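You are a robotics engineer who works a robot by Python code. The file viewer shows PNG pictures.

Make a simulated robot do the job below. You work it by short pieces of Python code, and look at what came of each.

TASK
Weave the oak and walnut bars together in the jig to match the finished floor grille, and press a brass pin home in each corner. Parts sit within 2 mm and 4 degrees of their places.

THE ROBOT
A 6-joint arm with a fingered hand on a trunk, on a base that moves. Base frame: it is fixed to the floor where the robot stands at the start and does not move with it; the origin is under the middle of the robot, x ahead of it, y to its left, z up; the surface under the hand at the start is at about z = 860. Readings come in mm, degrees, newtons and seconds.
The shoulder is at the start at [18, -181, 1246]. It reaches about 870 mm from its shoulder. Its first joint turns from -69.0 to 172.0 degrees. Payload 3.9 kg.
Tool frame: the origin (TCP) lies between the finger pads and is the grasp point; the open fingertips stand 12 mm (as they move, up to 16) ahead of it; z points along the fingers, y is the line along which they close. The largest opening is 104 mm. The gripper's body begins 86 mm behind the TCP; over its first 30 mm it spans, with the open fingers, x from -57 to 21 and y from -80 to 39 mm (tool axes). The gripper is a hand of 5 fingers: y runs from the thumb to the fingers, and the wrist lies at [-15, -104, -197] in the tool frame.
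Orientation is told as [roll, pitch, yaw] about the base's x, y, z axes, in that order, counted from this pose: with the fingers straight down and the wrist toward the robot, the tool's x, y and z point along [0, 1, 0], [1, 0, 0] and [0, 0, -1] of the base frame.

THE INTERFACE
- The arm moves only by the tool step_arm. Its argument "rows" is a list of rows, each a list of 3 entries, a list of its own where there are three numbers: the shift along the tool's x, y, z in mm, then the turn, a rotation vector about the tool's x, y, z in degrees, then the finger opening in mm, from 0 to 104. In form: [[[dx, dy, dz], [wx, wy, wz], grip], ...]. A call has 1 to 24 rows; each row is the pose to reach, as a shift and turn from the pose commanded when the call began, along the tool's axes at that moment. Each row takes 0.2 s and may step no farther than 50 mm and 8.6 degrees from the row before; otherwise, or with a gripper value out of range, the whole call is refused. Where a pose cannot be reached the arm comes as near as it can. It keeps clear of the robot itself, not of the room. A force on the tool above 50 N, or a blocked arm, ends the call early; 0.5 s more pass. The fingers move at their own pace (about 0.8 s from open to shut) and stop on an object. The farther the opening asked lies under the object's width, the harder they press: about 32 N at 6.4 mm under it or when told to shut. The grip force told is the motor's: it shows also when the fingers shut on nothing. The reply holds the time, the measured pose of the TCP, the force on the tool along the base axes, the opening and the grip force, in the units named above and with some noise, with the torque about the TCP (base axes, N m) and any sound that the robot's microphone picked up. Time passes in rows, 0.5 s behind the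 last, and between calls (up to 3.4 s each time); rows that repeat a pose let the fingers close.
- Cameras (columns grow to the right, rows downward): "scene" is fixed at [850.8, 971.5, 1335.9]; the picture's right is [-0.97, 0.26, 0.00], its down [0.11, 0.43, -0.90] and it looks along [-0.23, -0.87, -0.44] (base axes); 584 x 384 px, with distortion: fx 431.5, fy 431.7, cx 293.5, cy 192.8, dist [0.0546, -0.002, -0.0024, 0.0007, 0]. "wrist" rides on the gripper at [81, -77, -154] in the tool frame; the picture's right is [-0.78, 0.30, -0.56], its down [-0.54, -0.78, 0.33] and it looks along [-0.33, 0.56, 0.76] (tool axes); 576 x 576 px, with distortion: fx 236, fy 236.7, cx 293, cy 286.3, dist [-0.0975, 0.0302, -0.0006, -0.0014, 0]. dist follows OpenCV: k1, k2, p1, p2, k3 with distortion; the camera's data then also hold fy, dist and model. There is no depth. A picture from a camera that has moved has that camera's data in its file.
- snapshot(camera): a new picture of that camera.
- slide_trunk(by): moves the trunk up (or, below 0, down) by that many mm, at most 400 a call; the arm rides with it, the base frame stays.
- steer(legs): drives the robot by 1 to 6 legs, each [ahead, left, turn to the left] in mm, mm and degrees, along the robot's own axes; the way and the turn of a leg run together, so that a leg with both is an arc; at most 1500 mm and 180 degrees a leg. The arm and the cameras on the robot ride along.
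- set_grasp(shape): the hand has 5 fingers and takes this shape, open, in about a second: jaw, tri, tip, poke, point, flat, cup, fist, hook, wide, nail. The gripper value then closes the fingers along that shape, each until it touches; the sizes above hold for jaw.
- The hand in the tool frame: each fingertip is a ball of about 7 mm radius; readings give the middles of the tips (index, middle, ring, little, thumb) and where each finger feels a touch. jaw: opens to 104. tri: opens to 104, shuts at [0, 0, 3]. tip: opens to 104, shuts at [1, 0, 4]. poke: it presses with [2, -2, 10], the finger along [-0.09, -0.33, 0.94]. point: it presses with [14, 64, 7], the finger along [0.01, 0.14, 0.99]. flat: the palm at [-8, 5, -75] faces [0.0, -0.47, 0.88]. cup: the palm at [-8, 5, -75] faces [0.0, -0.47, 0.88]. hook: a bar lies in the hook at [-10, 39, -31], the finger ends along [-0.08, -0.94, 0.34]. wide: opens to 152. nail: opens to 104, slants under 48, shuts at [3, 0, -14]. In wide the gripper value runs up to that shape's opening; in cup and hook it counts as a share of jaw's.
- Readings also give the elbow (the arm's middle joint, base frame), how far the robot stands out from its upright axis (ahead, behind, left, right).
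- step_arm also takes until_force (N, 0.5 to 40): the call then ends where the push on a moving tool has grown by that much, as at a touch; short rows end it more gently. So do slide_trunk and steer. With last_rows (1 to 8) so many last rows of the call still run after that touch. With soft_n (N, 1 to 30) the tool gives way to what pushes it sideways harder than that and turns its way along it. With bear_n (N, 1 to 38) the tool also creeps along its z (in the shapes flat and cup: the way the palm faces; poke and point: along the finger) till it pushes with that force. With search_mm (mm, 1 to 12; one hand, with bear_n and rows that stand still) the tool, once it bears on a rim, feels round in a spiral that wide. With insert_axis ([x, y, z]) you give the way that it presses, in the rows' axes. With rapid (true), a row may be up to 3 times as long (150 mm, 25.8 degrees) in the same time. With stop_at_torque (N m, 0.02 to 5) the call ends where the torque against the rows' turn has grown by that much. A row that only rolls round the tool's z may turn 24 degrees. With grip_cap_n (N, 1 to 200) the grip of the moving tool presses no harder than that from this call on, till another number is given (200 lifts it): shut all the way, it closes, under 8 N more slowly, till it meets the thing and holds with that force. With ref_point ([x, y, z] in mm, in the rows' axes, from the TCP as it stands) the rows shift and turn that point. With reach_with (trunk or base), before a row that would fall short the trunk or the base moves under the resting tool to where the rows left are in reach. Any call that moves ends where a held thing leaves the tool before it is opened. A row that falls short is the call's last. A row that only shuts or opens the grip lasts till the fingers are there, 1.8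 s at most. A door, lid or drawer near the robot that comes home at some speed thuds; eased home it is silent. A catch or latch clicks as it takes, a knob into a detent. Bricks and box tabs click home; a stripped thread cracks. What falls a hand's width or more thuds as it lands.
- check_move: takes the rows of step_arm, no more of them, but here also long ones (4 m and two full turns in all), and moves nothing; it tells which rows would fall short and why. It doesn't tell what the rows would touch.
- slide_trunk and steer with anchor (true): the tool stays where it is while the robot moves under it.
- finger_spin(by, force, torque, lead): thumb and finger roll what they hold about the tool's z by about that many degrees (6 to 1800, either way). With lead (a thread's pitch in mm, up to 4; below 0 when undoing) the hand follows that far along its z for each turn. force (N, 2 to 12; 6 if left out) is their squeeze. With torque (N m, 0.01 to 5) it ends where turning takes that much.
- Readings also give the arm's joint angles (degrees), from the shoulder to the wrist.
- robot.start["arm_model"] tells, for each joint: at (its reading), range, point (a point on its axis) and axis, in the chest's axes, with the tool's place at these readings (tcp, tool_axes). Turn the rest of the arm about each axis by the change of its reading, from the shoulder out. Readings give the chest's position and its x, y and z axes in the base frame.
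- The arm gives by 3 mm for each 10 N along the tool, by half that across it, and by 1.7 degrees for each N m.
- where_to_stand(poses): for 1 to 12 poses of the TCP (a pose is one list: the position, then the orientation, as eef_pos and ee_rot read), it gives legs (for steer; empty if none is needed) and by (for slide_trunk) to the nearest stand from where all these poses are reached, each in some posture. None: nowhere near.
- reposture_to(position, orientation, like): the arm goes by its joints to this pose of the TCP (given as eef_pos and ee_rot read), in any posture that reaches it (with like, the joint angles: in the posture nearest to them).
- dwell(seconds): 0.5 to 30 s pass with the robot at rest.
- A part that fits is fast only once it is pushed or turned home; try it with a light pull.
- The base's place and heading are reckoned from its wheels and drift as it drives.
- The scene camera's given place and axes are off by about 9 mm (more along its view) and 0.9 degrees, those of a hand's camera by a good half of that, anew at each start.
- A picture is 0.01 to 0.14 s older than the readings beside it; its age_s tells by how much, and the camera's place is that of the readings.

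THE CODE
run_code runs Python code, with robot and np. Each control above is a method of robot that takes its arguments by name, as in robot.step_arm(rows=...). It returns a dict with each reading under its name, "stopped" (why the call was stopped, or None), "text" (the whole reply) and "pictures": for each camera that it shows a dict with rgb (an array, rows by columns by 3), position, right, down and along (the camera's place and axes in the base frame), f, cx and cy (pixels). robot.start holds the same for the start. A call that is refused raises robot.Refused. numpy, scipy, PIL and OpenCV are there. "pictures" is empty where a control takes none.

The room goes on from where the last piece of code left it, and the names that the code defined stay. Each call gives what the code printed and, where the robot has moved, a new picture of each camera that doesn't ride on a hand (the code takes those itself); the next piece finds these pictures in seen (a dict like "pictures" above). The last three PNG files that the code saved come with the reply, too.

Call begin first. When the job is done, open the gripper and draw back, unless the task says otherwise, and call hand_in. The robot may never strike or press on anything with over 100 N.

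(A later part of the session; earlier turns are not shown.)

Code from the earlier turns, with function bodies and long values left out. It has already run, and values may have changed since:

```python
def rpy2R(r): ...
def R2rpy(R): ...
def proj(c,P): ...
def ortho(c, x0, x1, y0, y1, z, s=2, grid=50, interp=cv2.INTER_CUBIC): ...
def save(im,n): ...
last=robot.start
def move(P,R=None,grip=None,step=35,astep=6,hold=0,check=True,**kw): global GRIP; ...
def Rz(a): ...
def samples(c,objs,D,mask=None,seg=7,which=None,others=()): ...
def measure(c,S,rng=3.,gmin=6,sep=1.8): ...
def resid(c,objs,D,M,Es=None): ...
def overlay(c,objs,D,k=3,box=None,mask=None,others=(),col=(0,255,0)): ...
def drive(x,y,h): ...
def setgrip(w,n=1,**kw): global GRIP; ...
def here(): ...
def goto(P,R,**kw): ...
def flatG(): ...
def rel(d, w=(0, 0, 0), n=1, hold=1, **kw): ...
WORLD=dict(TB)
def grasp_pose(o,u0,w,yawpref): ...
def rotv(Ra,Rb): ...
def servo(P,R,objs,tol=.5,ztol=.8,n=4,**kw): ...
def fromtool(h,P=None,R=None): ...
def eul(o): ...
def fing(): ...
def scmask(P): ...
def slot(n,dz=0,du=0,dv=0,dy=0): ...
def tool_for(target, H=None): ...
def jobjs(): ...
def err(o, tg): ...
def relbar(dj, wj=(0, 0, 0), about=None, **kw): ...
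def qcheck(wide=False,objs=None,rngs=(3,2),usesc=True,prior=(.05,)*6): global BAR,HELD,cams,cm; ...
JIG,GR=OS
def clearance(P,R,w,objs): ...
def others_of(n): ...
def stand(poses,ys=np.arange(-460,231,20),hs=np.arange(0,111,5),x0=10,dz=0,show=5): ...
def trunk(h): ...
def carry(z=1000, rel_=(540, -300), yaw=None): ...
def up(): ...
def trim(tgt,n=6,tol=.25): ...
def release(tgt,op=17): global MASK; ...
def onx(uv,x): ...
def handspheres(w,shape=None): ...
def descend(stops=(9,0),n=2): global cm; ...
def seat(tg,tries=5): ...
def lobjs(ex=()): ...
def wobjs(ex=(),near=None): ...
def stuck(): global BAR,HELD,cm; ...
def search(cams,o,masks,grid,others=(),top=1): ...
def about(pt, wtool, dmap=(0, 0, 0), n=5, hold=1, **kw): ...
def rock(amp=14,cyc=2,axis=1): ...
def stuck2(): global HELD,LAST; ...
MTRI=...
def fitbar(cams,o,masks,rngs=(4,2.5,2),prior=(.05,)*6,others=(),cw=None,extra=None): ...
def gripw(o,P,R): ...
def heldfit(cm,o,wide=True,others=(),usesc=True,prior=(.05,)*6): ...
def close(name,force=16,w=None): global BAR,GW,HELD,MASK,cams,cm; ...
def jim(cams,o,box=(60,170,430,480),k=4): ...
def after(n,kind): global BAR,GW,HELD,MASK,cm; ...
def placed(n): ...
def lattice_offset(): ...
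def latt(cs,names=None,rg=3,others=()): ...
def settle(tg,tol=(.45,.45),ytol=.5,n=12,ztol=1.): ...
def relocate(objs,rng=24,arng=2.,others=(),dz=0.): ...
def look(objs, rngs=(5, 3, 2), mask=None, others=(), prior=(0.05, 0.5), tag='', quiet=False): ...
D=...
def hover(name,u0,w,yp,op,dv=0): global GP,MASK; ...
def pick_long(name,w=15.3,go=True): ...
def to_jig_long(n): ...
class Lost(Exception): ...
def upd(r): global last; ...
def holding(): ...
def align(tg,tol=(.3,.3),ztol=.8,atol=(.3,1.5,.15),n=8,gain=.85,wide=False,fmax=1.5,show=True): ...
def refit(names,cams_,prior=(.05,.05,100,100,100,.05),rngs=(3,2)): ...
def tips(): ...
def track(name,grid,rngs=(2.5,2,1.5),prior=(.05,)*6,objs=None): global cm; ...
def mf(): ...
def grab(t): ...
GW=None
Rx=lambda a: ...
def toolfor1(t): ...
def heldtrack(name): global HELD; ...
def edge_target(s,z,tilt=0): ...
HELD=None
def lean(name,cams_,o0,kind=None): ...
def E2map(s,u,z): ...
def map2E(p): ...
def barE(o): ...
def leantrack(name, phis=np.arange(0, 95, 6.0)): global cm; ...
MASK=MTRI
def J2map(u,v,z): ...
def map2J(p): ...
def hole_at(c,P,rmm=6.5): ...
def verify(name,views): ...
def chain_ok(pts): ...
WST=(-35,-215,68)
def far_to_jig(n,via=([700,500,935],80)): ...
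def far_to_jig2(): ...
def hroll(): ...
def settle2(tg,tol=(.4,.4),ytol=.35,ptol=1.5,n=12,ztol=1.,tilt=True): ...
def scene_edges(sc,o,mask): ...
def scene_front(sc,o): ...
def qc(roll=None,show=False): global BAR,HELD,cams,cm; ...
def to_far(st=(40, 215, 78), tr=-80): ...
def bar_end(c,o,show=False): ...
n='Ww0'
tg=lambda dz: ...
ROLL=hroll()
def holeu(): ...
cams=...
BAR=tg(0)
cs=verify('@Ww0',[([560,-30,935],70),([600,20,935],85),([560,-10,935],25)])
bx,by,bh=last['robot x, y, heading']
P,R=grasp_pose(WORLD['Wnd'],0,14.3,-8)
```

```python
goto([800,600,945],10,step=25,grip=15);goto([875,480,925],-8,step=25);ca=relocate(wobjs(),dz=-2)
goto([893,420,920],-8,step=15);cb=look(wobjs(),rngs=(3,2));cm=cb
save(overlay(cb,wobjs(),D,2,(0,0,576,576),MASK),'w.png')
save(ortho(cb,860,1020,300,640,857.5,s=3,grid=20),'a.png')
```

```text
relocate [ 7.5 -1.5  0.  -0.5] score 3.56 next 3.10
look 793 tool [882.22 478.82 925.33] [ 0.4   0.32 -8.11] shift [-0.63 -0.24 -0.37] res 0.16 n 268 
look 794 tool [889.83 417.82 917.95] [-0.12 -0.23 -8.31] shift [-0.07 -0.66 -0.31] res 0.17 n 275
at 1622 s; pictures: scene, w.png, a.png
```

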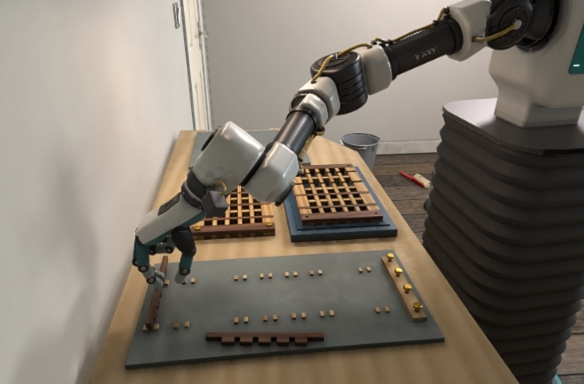

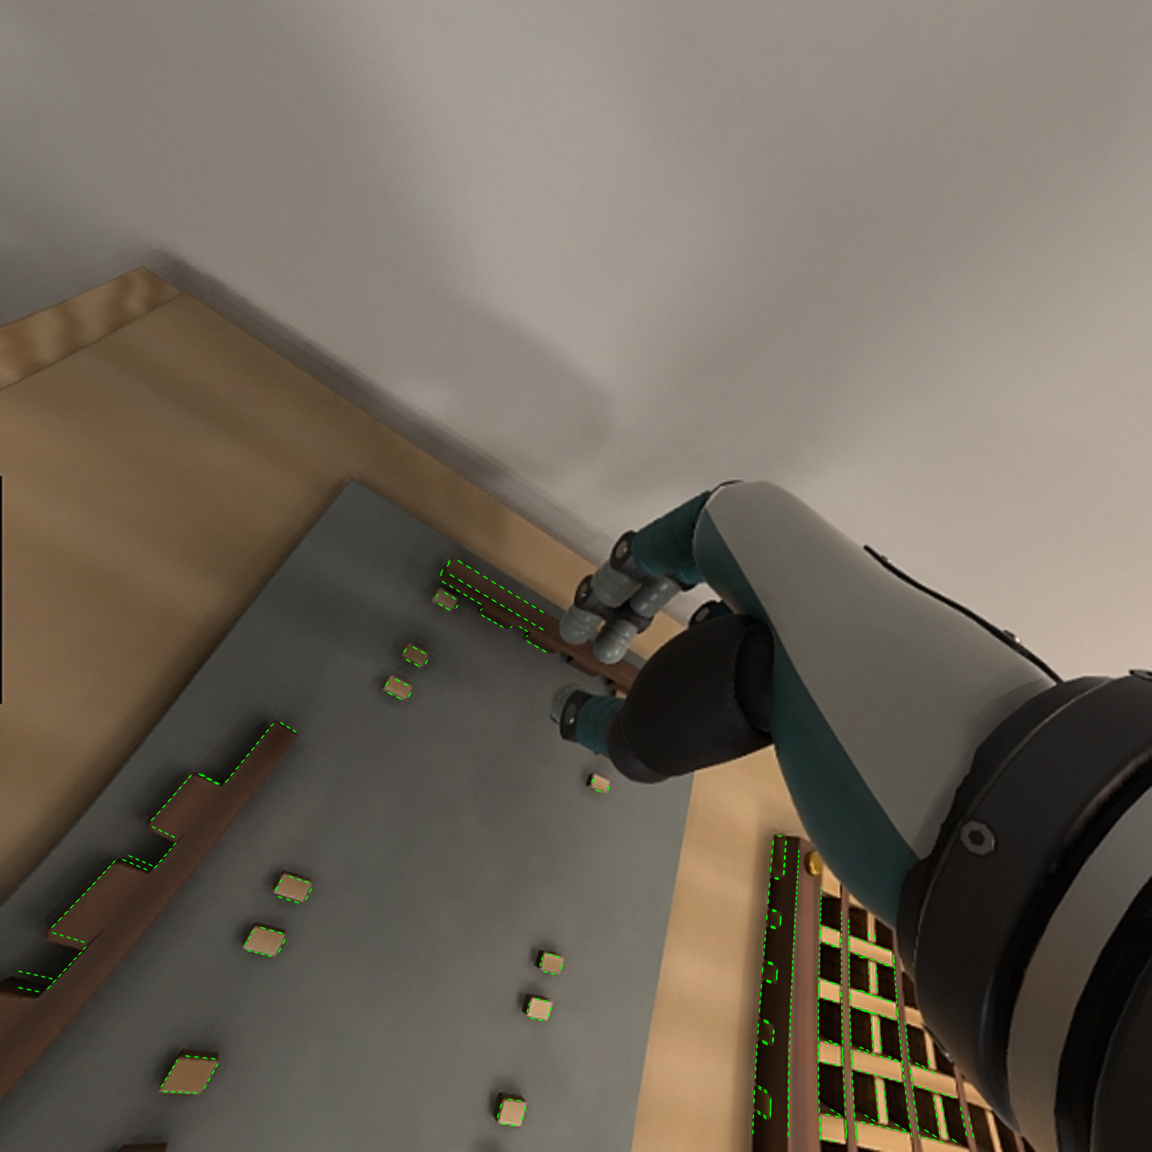

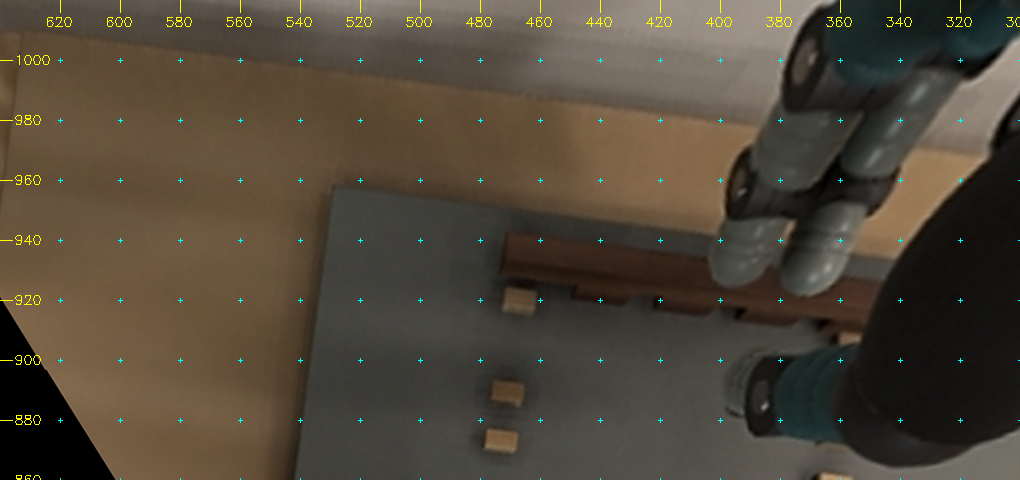

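```python
name='Wnd';MASK=MTRI
P,R=grasp_pose(WORLD[name],0,14.3,-8)
d=P+[0,0,28]-here()[0];rel(d,rotv(here()[1],R),n=10,until_force=3);cc=look(wobjs(),rngs=(3,2))
refit(['Wnd'],[ca,cb,cc])
P,R=grasp_pose(WORLD[name],0,14.3,-8);GP=(P,R)
cm=servo(P+[0,0,19],R,wobjs(),rngs=(3,2),tol=.7);print(mf(),last.get('touch'),last['joint angles'])
ok=descend();print(ok,mf(),last.get('touch'))
save(overlay(cm,wobjs(),D,3,(40,170,430,500),MASK),'w.png')
```

```text
look 795 tool [913.8  390.09 914.17] [-0.09 -0.18 -7.79] shift [-0.94 -1.04  0.06] res 0.17 n 315 
Wnd moved [-0.49  0.07  0.    0.   -0.   -0.07] res 0.17 [0, 32, 52] [911.89 391.18 866.3 ] [ 0.   -0.   82.31]
servo 4 left [ 0.11  0.16 -0.65] [-0.33  0.02  0.09]
[-0.04  0.07  0.19] None [-0.2, 70.2, 0.0, 49.4, 40.0, -58.4, 70.4]
servo 2 left [-0.08 -0.19 -0.03] [ 0.09  0.09 -0.22]
servo 1 left [ 0.2  -0.51  0.51] [-0.03 -0.15 -0.15]
True [0.3  0.2  0.14] None
at 1639 s; pictures: scene, w.png
```

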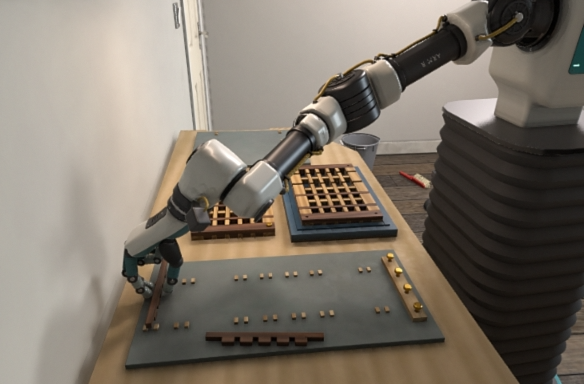

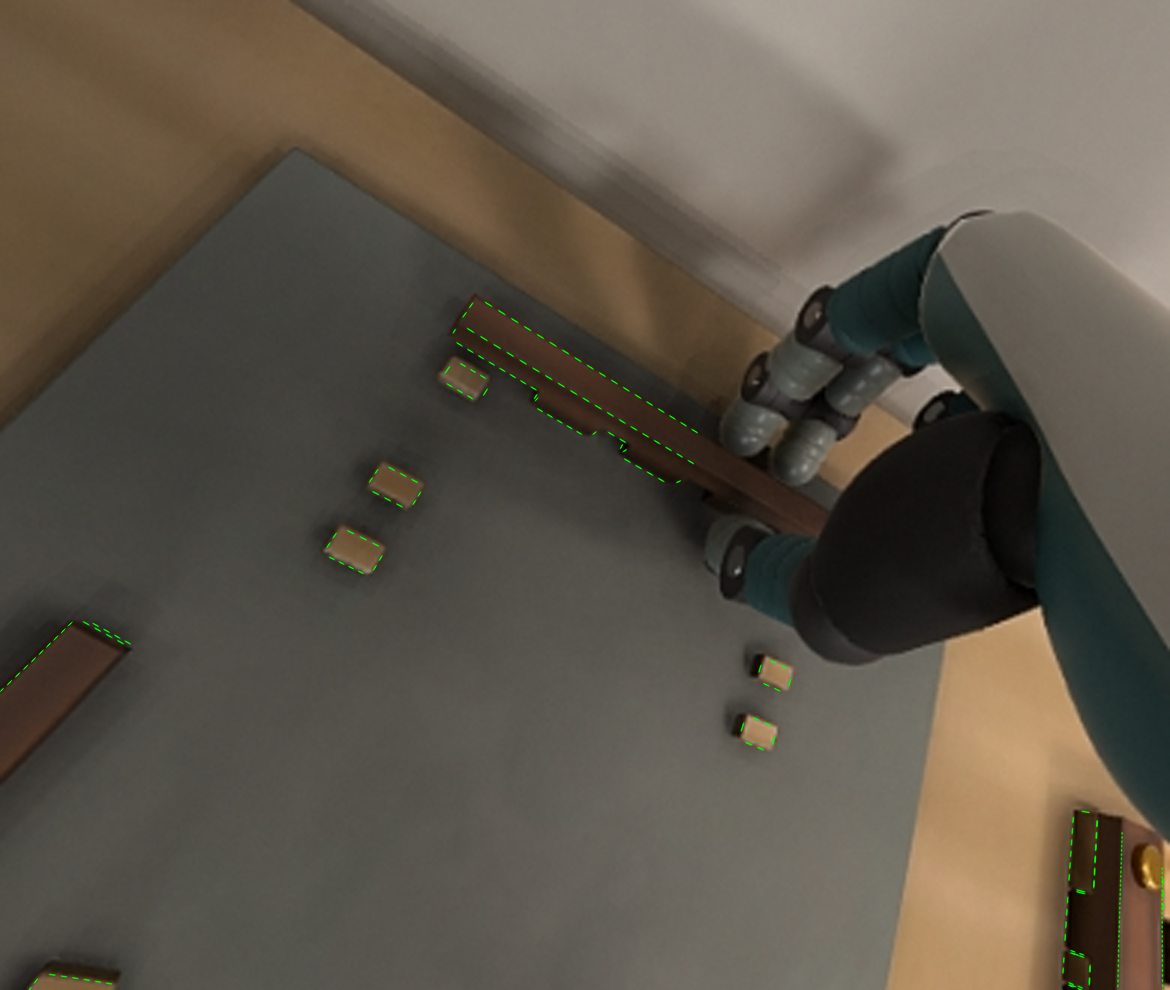

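```python
close('Wnd',16)
rel([0,0,9],n=6);print(mf())
upd(robot.dwell(seconds=1.));qcheck(True,objs=wobjs());print(HELD['t'],eul(HELD));fing()
print(*chain_ok([([905,410,915],-8),([870,480,920],-4),([800,560,925],30),([740,570,935],70)]),sep='\n')
save(overlay(cm,[BAR]+wobjs(),D,3,(40,170,430,500),MASK),'w.png')
```

```text
w 5.6 ff 3.0 [[8.7, 8.8, 3.8], [-9.2, 9.8, 3.6], [0.7, -11.6, 2.5]] [[8.5, 3.2, 3.7], [-9.2, 3.7, 2.8], None, None, [1.1, -4.7, 3.0]] F [-0.6, -0.3, 0.5]
w 2.6 ff 15.8 [[8.8, 7.4, 3.3], [-8.4, 8.7, 4.1], [0.5, -9.7, 3.6]] [[8.7, 3.1, 4.2], [-8.3, 2.9, 2.9], None, None, [0.7, -4.9, 3.7]] F [0.0, 0.3, -0.3]
bar [910.8  391.33 866.8 ] [ 3.21  0.82 83.25] res 0.05 [52, 9] sd [0.13 0.15 0.19 0.36 0.3  0.18] w 13.8
was [911.89 391.18 866.3 ] [ 0.   -0.   82.31] held [-0.56 -0.48 17.37] [-176.96   -0.73   -1.22]
[-0.2 -0.2 -0.4]
[ 0.03 -0.44 17.33] [-177.35    0.22   -1.17]
w 2.1 ff 16.1 [[8.8, 7.4, 3.3], [-8.4, 8.7, 4.1], [0.5, -9.7, 3.6]] [[9.0, 3.1, 4.1], [-7.9, 3.1, 4.5], None, None, [1.0, -4.5, 3.5]] F [1.0, 0.4, -0.6]
(np.float64(0.0), 40, [10.0, 67.0, 46.0, 33.0, -62.0, 67.0])
(np.float64(0.0), 45, [21.0, 60.0, 49.0, 22.0, -68.0, 64.0])
(np.float64(0.0), 47, [10.0, 63.0, 68.0, 36.0, -60.0, 45.0])
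(np.float64(0.0), 48, [-18.0, 85.0, 79.0, 82.0, -33.0, 11.0])
at 1645 s; pictures: scene, w.png
```

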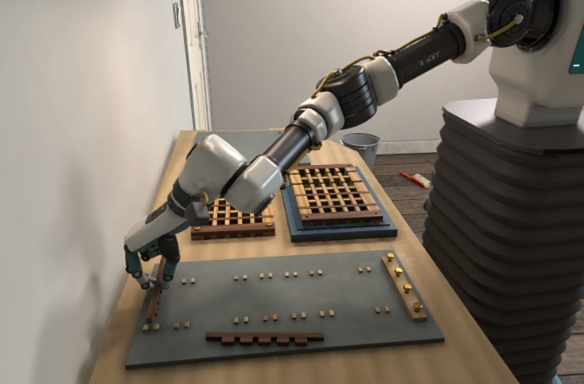

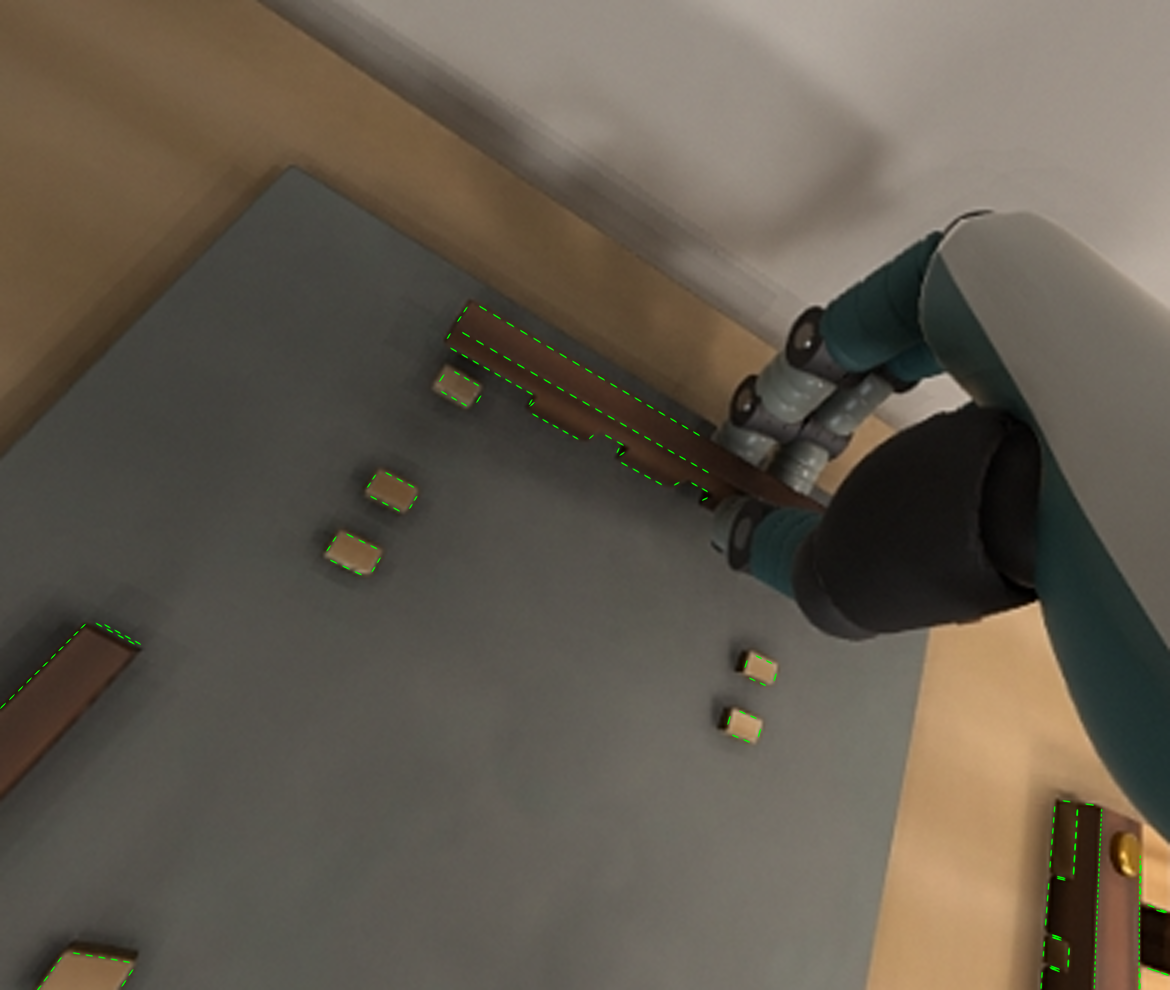

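```python
flatG()
for P_,y_ in [([905,410,915],-8),([870,480,920],-4),([800,560,925],30),([735,585,935],60)]: goto(P_,y_,step=15,astep=4)
n='Wn1';du,dv=.17,-.38
tg=lambda dz:slot(n,dz,du,dv)
def far_to_jig3(st=WST):
    global ROLL
    trunk(0);flatG();P_=here()[0];goto([P_[0],P_[1],960],here()[1],step=20)
    drive(*st);flatG();print(here()[0],R2rpy(here()[1]))
    goto([600,60,955],75,step=20,astep=4)
    P,R=tool_for(tg(55));print(R2rpy(R),chain_ok([(P,R),(P-[0,0,42],R)]));goto(P,R,step=20,astep=4)
    relocate(jobjs(),others=[fromtool(HELD)]);fing()
    qc(ROLL,True);print(HELD['t'],eul(HELD))
    d,w=err(BAR,tg(25));relbar(d,w*.8,n=8)
    return settle2(tg(24),tol=(.6,.6),ytol=.5,n=6,ztol=1.5)
ROLL=hroll();print(ROLL)
far_to_jig3()
c2=dict(cm,rgb=np.clip(255*(cm['rgb']/255.)**.6,0,255).astype(np.uint8))
save(overlay(c2,[BAR],D,9,(170,255,300,355),MASK),'w0.png')
save(overlay(cams[1],[BAR],D,10,(275,155,375,195)),'s.png')
```

```text
2.652857219583035
trunk [43.7, 162.8, 1342.2] None
base [-36.1, -213.3, 67.2] None [464.0, 298.0, 297.0, 735.0]
[751.87 -79.04 961.04] [-0.3  -0.2  40.08]
[-0.17 -2.66 81.14] [(np.float64(0.0), 46, [10.0, 37.0, 98.0, 44.0, -67.0, -9.0]), (np.float64(0.0), 46, [10.0, 33.0, 93.0, 42.0, -63.0, -14.0])]
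relocate [-1.5 -3.   0.   0. ] score 4.14 next 3.14
look 809 tool [525.31  96.2  951.85] [ 0.1  -2.41 81.14] shift [ 0.46  0.58 -0.75] res 0.15 n 769 
w 1.9 ff 16.4 [[8.3, 6.7, 4.4], [-8.2, 8.3, 3.7], [-0.4, -10.4, 3.1]] [[7.4, 2.8, 4.5], [-7.5, 3.0, 3.4], None, None, [0.2, -5.2, 3.7]] F [-0.1, -0.3, -0.4]
end 85.38355334624673 45.612007 45.612007
end 85.0484696850183 50.266117 50.266117
end 85.01531521976018 49.46509 49.46509
end 85.013982604258 49.72615 49.72615
55 scene res [ 0.02 -0.   -0.05 -0.05 -0.02  0.16  0.15  0.04 -0.14 -0.11] mean 0.9696775237374595 sd [0.04 0.13 0.18 0.07 0.11 0.09]
[ 0.42 -0.59 17.3 ] [-177.34    0.02   -0.29]
0 err [-0.73  1.92 -1.05] [-0.23  0.21  0.32] F [-0.15  0.1  -0.02] res 0.20 held [ 0.12 -0.42] [ 0.09 -0.3 ]
1 err [ 0.51  1.01 -0.38] [-1.42  0.14 -1.31] F [ 0.09  0.2  -0.19] res 0.20 held [ 0.19 -1.09] [ 1.36 -1.86]
2 err [ 0.28 -1.23 -0.05] [-0.49  0.   -0.9 ] F [-0.29  0.11 -0.18] res 0.15 held [ 0.49 -0.98] [ 1.37 -1.96]
3 err [ 0.18 -0.65 -0.54] [-0.56 -0.03 -0.29] F [ 0.18  0.02 -0.22] res 0.16 held [ 0.9  -1.15] [ 1.4  -1.88]
4 err [ 0.41 -0.19  1.37] [ 0.55  0.04 -0.84] F [-0.11  0.18 -0.57] res 0.19 held [ 0.53 -0.65] [ 0.29 -2.45]
5 err [ 0.02 -0.3  -0.01] [ 0.38 -0.03 -0.5 ] F [ 0.25 -0.08  0.25] res 0.19 held [ 0.77 -0.68] [ 0.4 -2.6]
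at 1674 s; pictures: scene, w0.png, s.png
```

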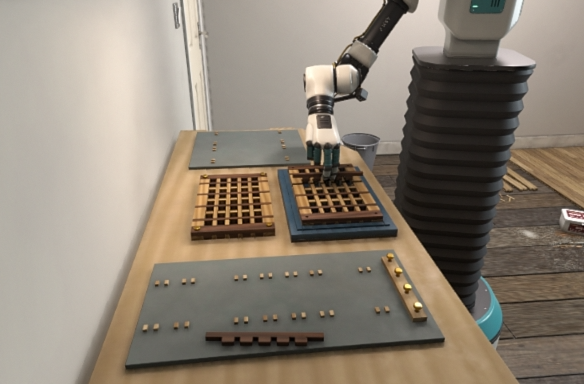

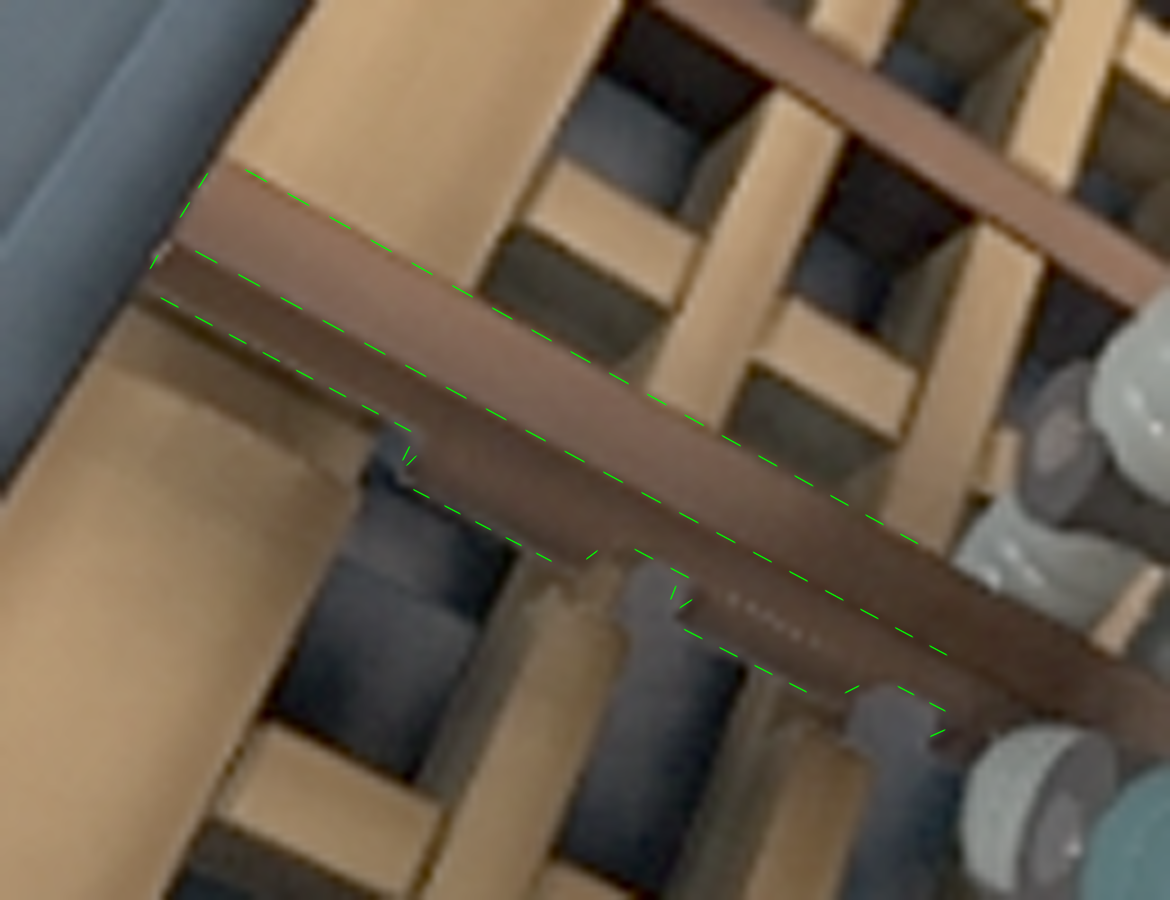

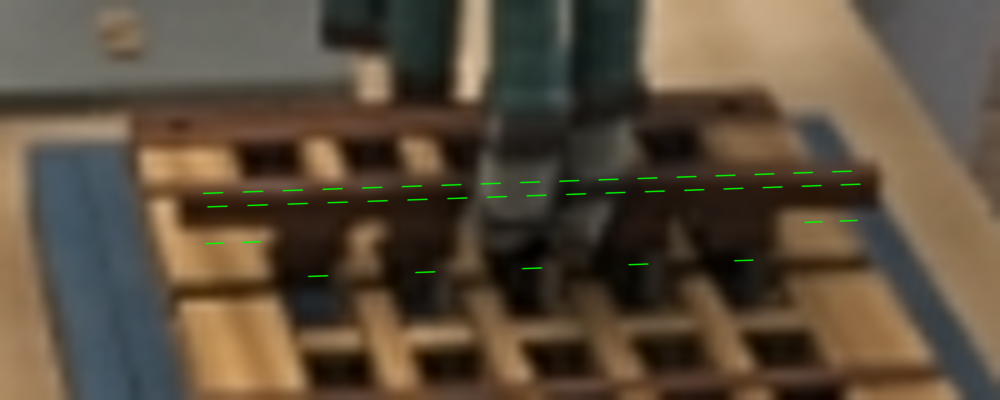

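```python
sc=cams[1]
objs=[WORLD[k] for k in WORLD if k[0]=='@']+[JIG]
M=measure(sc,samples(sc,objs,D,scmask(here()),seg=4,others=[BAR]),1.5,10,1.8);r_=resid(sc,objs,D,M)
for lo,hi in ((160,180),(180,195),(195,210),(210,240)):
    ix=(M['uv'][:,1]>lo)&(M['uv'][:,1]<=hi);A=M['n'][ix];
    if ix.sum()>5: print(lo,hi,ix.sum(),np.linalg.lstsq(A,r_[ix],rcond=None)[0],np.median(r_[ix&(np.abs(M['n'][:,1])>.9)]*np.sign(M['n'][ix&(np.abs(M['n'][:,1])>.9),1])))
GW0=GW
for g in (13.8,12.8,11.8,10.8):
    GW=g;e=qc(ROLL);e=qc(ROLL);L,ys=scene_front(cams[1],BAR)
    print(g,'res %.3f'%e,'scene mean %.2f'%(proj(sc,L@BAR['R'].T+BAR['t'])[:,1]-ys).mean(),HELD['t'],err(BAR,tg(24)))
GW=GW0;qc(ROLL)
save(overlay(sc,objs+[BAR],D,9,(275,155,400,245)),'s.png')
```

```text
160 180 26 [0.12 0.1 ] 0.2704436257481333
180 195 31 [0.11 0.51] 0.543028324842446
195 210 40 [0.07 0.36] -0.05597600899636826
210 240 110 [0.05 0.  ] -0.06418725103140782
13.8 res 0.178 scene mean 0.95 [ 0.63 -0.93 17.28] (array([ 0.35, -0.24,  0.04]), array([1.63, 0.01, 3.15]))
12.8 res 0.185 scene mean 0.56 [ 0.55 -1.38 16.34] (array([ 0.81, -0.23, -0.86]), array([1.72, 0.03, 3.37]))
11.8 res 0.209 scene mean 0.13 [-0.69 -1.64 15.42] (array([ 1.17,  0.97, -1.78]), array([1.95, 0.  , 2.51]))
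10.8 res 0.191 scene mean -0.34 [-0.76 -2.1  14.4 ] (array([ 1.67,  1.01, -2.79]), array([ 1.96, -0.03,  2.44]))
at 1678 s; pictures: scene, s.png
```

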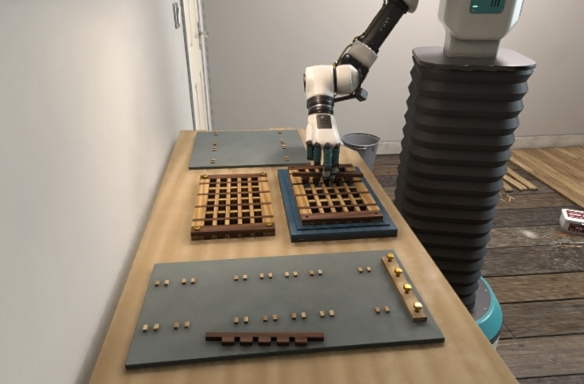

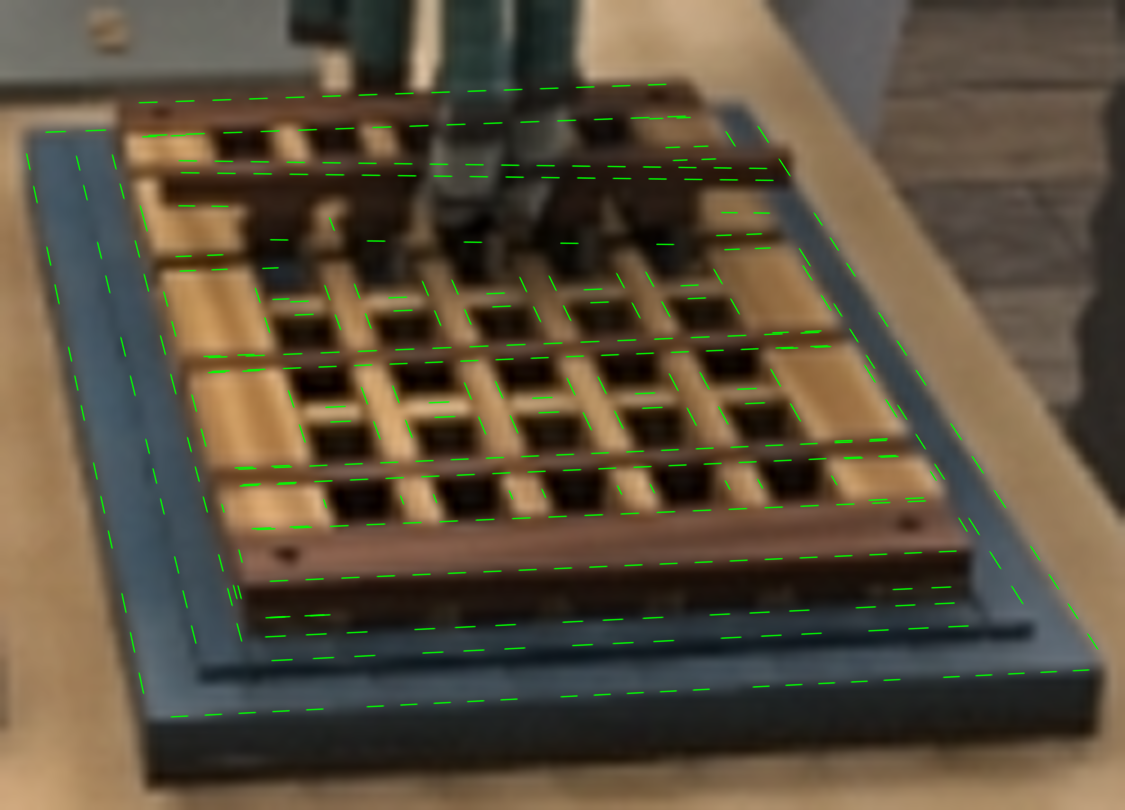

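```python
c2=dict(cm,rgb=np.clip(255*(cm['rgb']/255.)**.6,0,255).astype(np.uint8))
save(overlay(c2,[BAR],D,9,(170,255,300,355),MASK),'w0.png');print(eul(HELD),HELD['t'])
L,ys=scene_front(cams[1],BAR);print(L[:,0],(proj(sc,L@BAR['R'].T+BAR['t'])[:,1]-ys).round(2))
```

```text
[-177.38   -1.34    0.36] [-0.62 -0.65 17.43]
[-78. -70. -52. -44.  44.  52.  70.  78.] [0.93 0.93 1.15 1.24 1.27 1.15 0.84 1.01]
at 1678 s; pictures: w0.png
```

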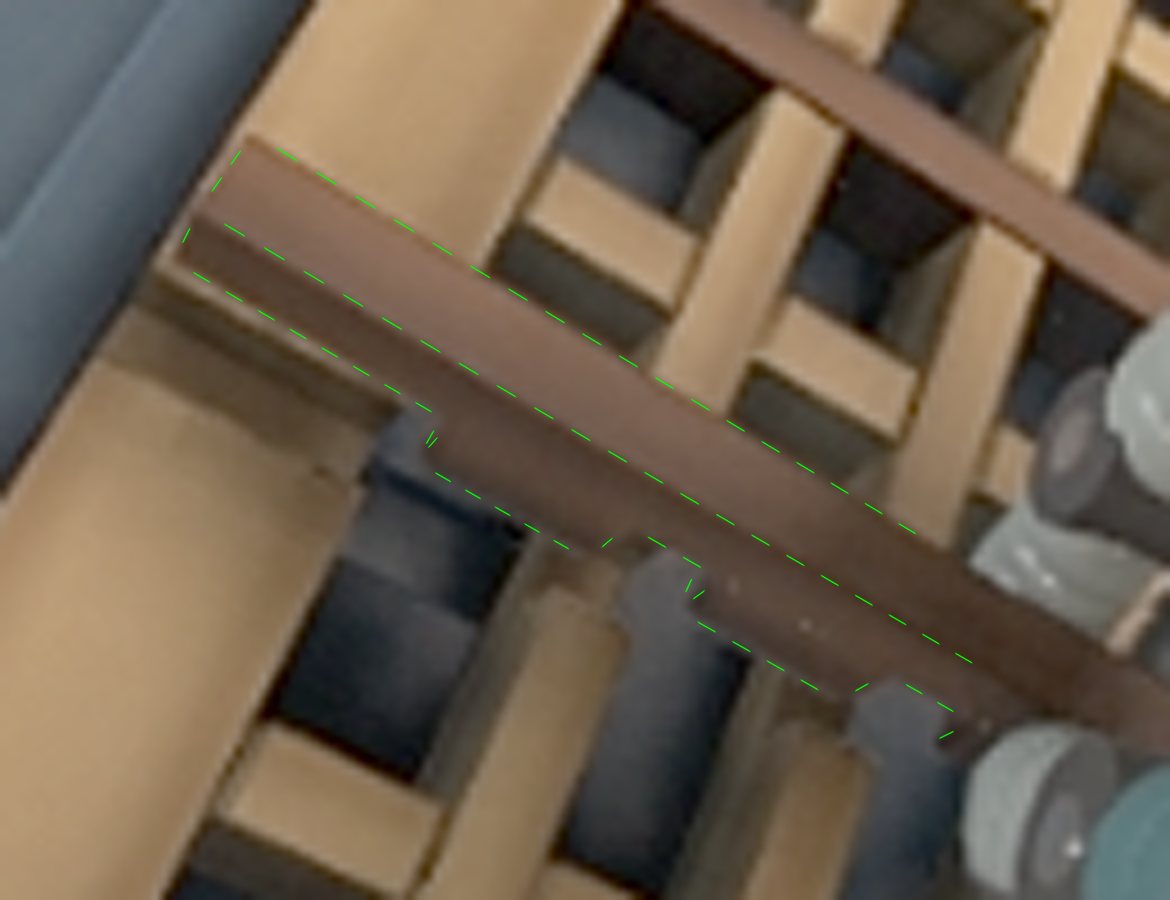

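```python
GW=13.0
settle2(tg(22),tol=(.6,.6),ytol=.5,n=6,ztol=1.5)
d,w=err(BAR,tg(15.5));relbar([d[0]*.7,d[1]*.7,d[2]],[0,0,w[2]*.5],until_force=2,n=5);print(last['stopped'],last['force'])
ok=settle2(tg(15),n=14,ptol=1.,tol=(.4,.4),ytol=.35);print(ok);fing()
c2=dict(cm,rgb=np.clip(255*(cm['rgb']/255.)**.6,0,255).astype(np.uint8));im0=overlay(c2,[BAR],D,9,(170,255,300,355),MASK)
if ok:
    setgrip(18,2);cams=after(n,'Wn')
save(im0,'w0.png');save(jim(cams,BAR,k=3),'w.png')
```

```text
0 err [ 0.66  0.97 -2.66] [1.97 0.03 2.63] F [-0.24  0.14 -0.36] res 0.19 held [-0.66 -1.19] [-1.33  0.45]
1 err [-0.88 -0.55 -0.34] [ 0.42 -0.04  0.26] F [ 0.18  0.12 -0.27] res 0.23 held [-0.6  -0.84] [-0.71 -0.64]
2 err [-0.44  0.12  1.16] [0.35 0.01 0.16] F [ 0.02  0.32 -0.32] res 0.19 held [-0.07 -0.8 ] [-0.61 -0.73]
None [-0.7, 0.7, 0.1]
0 err [-0.07 -0.61 -1.22] [-1.76  0.   -5.1 ] F [-0.22  0.1  -0.21] res 0.11 held [ 0.09 -1.08] [ 1.77 -5.89]
look 830 tool [523.77 101.2  910.44] [-1.06 -3.22 80.04] shift [-0.31 -0.14 -0.27] res 0.22 n 844 DOUBTFUL
1 err [-0.43  0.13 -0.52] [-1.32  0.4  -1.48] F [-1.77 -0.21  0.16] res 0.15 held [-0.3  -0.76] [ 2.58 -3.68]
2 err [-0.26  0.14 -0.09] [-0.61  0.34 -0.56] F [-0.83 -0.07 -0.11] res 0.15 held [-0.24 -0.78] [ 2.43 -3.53]
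3 err [-0.09  0.26 -0.22] [1.83 0.32 1.08] F [-0.06  0.28  0.24] res 0.18 held [-0.91 -0.82] [ 0.35 -2.5 ]
4 err [ 0.96  0.17 -0.49] [0.49 0.49 0.51] F [-0.24  0.13 -0.03] res 0.17 held [-0.79 -0.89] [ 0.79 -2.24]
5 err [-0.39  0.3   0.16] [0.72 0.44 0.84] F [ 0.04 -0.17  0.  ] res 0.16 held [-0.81 -0.91] [ 0.51 -1.93]
6 err [ 0.06  0.31 -0.2 ] [0.32 0.48 0.32] F [-0.06  0.12  0.02] res 0.15 held [-0.8 -0.8] [ 0.83 -1.94]
True
w 2.8 ff 16.0 [[8.0, 7.3, 4.3], [-9.6, 7.8, 2.4], [-1.0, -9.9, 3.4]] [[6.8, 2.7, 4.2], [-10.1, 3.9, 2.5], None, None, [-1.0, -5.1, 3.3]] F [-1.1, 0.2, 0.5]
after (array([ 0.74, -2.63, -4.84]), array([-10.13,   8.35,  -3.48])) 0.21823228602159275 [33, 6]
at 1692 s; pictures: scene, w0.png, w.png
```

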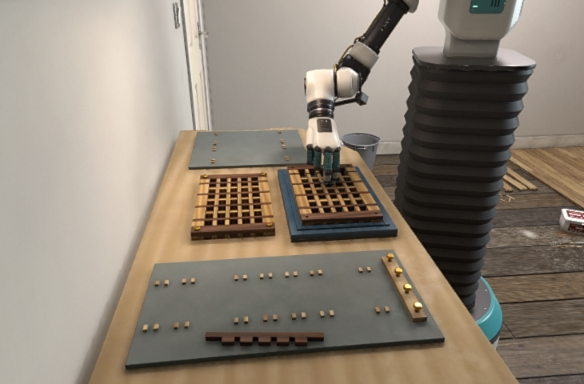

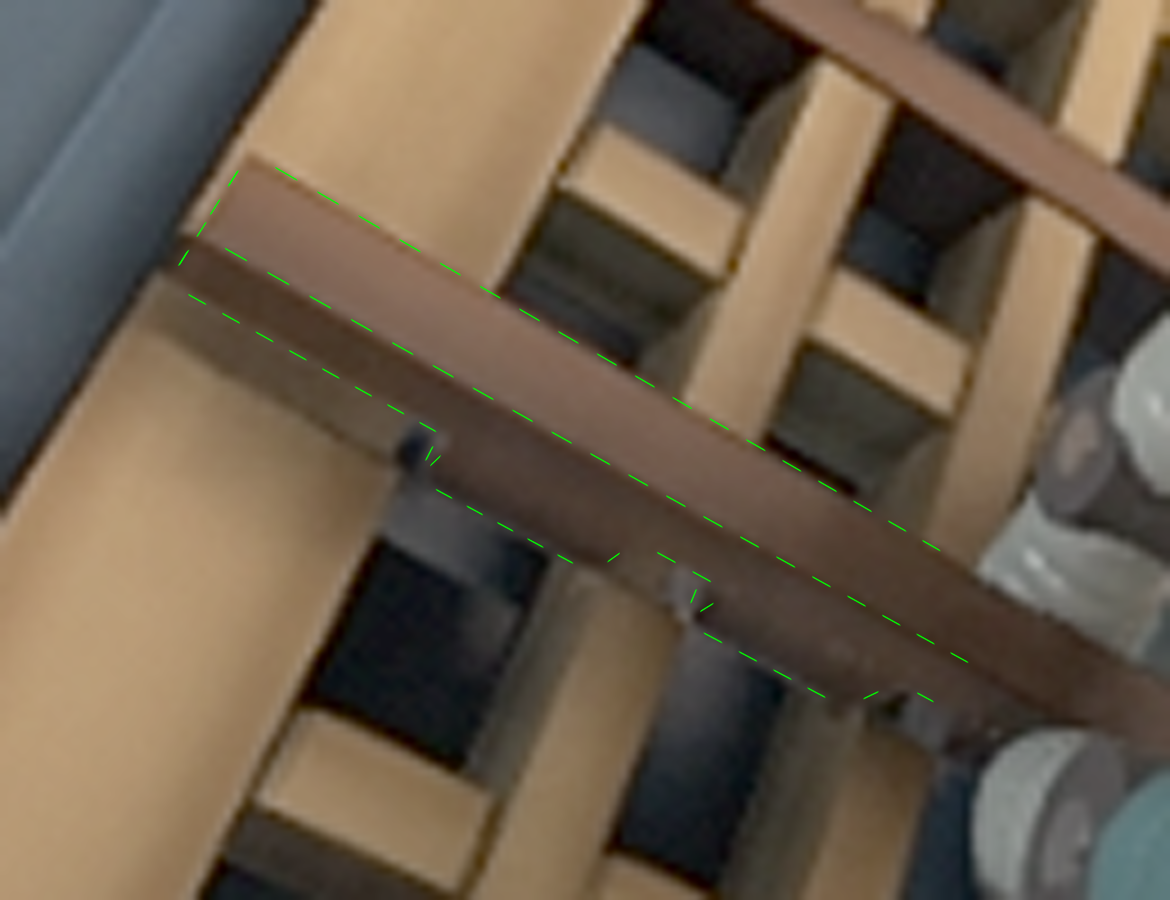

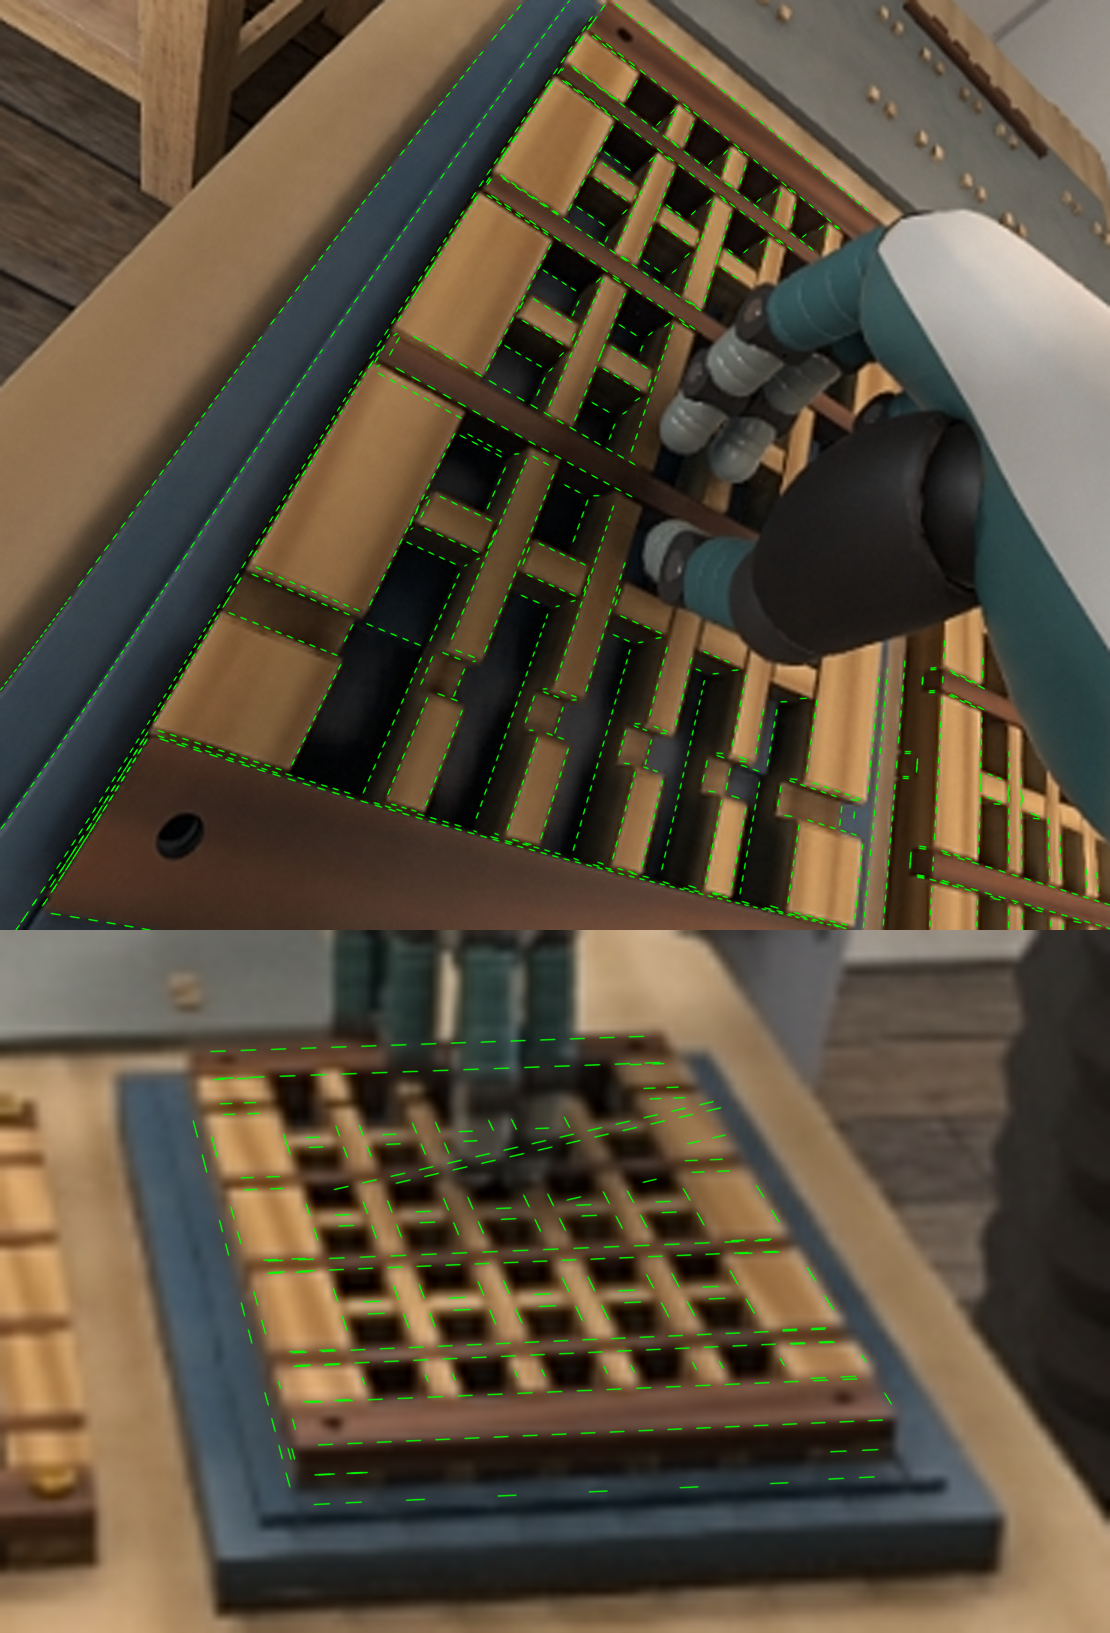

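```python
BAR=tg(0);placed(n)
cs=verify('@Wn1',[([570,50,935],60),([590,130,935],85),([560,80,935],25)])
save(overlay(cs[0],jobjs(),D,3,(20,170,410,500),MASK),'w.png')
o=WORLD['Wnb'];print(o['t'],eul(o),o['R'])
for nm,yp in ((0,75),(0,82)):
    poses=[(np.array([765,512,879.]),rpy2R([0,0,yp])),(np.array([768,560,875.]),rpy2R([0,0,yp])),(np.array([768,590,872.]),rpy2R([0,0,yp])),(np.array([765,540,940.]),rpy2R([0,0,yp]))]
    for dz in (0,-40,-80): print(yp,dz);stand(poses,dz=dz,show=2)
```

```text
@Wn1 [-30.26  -0.13  -0.01] 0.017099667525201312 ends z [np.float64(0.6), np.float64(-0.61)] res 0.28 [68, 97, 66]
[765.22 541.48 869.74] [ 90.43   0.11 -14.31] [[ 0.97  0.   -0.25]
 [-0.25 -0.01 -0.97]
 [-0.    1.   -0.01]]
75 0
  stand 40 220 90 margin -4 [-12.  68.  55.  99. -34. -34.]
  stand 37 200 95 margin -19 [-18.  71.  51. 112. -32. -39.]
75 -40
  stand 40 220 85 margin 16 [ -4.  67.  62.  87. -41. -25.]
  stand 37 200 90 margin 10 [-14.  73.  60.  99. -35. -27.]
75 -80
  stand 40 220 80 margin 27 [  8.  63.  65.  75. -52. -22.]
  stand 37 200 85 margin 20 [ -2.  70.  64.  85. -45. -21.]
82 0
  stand 40 220 95 margin -21 [-19.  72.  47. 125. -37. -56.]
  stand 40 220 90 margin -33 [ -4.  66.  48. 103. -43. -49.]
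82 -40
  stand 40 220 90 margin 9 [-18.  76.  57. 115. -37. -44.]
  stand 37 200 95 margin -3 [-26.  79.  51. 131. -35. -52.]
82 -80
  stand 40 220 85 margin 19 [ -7.  74.  63.  99. -44. -34.]
  stand 37 200 90 margin 12 [-19.  81.  59. 117. -37. -40.]
at 1701 s; pictures: scene, w.png
```

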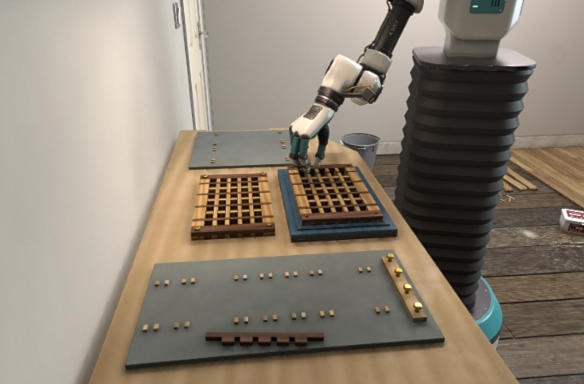

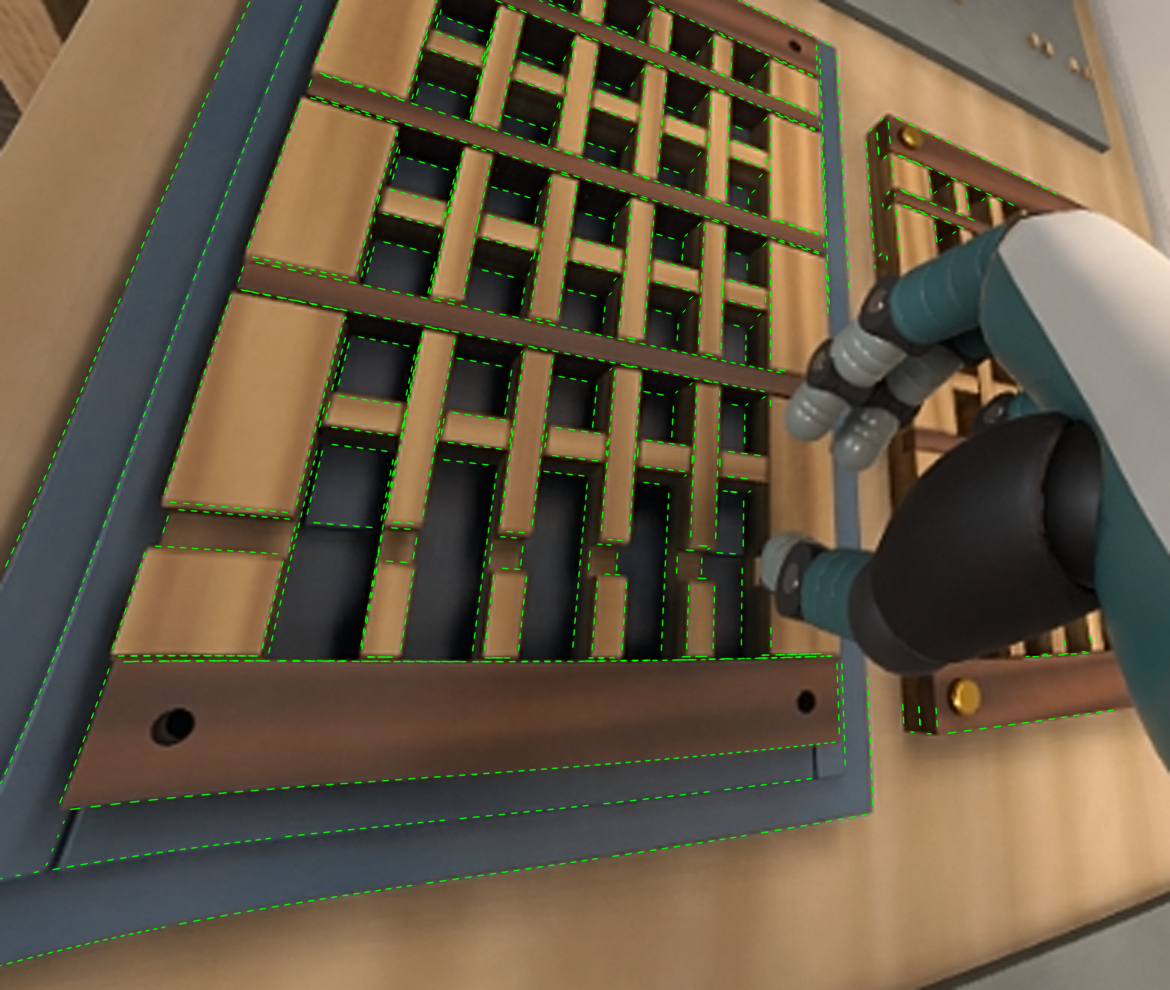

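```python
to_far((40,218,79),-80)
cs=[]
for P_,y_ in [([740,560,950],75),([790,520,935],75),([760,520,925],50)]:
    print(chain_ok([(P_,y_)]));goto(P_,y_,step=20);cs.append(relocate(wobjs(),dz=-2) if not cs else look(wobjs(),rngs=(4,3,2)))
save(ortho(cs[0],480,1000,300,680,866.3,s=2,grid=40),'a.png');save(ortho(cs[1],600,1000,440,680,866.3,s=3,grid=20),'b.png')
```

```text
[699.3, -11.0, 1030.4] [14.8, 62.3, 0.0, 79.6, 66.2, -63.3, -10.6]
base [40.0, 229.3, 79.3] None [523.0, 317.0, 284.0, 664.0]
trunk [42.7, 205.0, 1263.7] None
[725.45 574.91 954.68] [13.1, 64.7, 0.0, 81.2, 68.3, -61.3, -9.3]
[(np.float64(0.0), 54, [10.0, 67.0, 80.0, 70.0, -57.0, -6.0])]
relocate [ 1.5 -3.   0.   0. ] score 4.04 next 3.02
look 841 tool [742.73 556.85 945.11] [-0.13  0.12 74.87] shift [0.11 0.07 0.51] res 0.18 n 98 
[(np.float64(0.0), 57, [12.0, 68.0, 68.0, 78.0, -57.0, -20.0])]
look 842 tool [789.67 519.74 935.59] [ 0.33  0.41 74.83] shift [-0.27 -0.07  0.59] res 0.16 n 164 
[(np.float64(0.0), 56, [-10.0, 75.0, 87.0, 54.0, -45.0, 37.0])]
look 843 tool [759.27 520.39 924.06] [ 0.24 -0.43 49.87] shift [ 0.69 -0.38 -0.41] res 0.19 n 86
at 1715 s; pictures: scene, a.png, b.png
```

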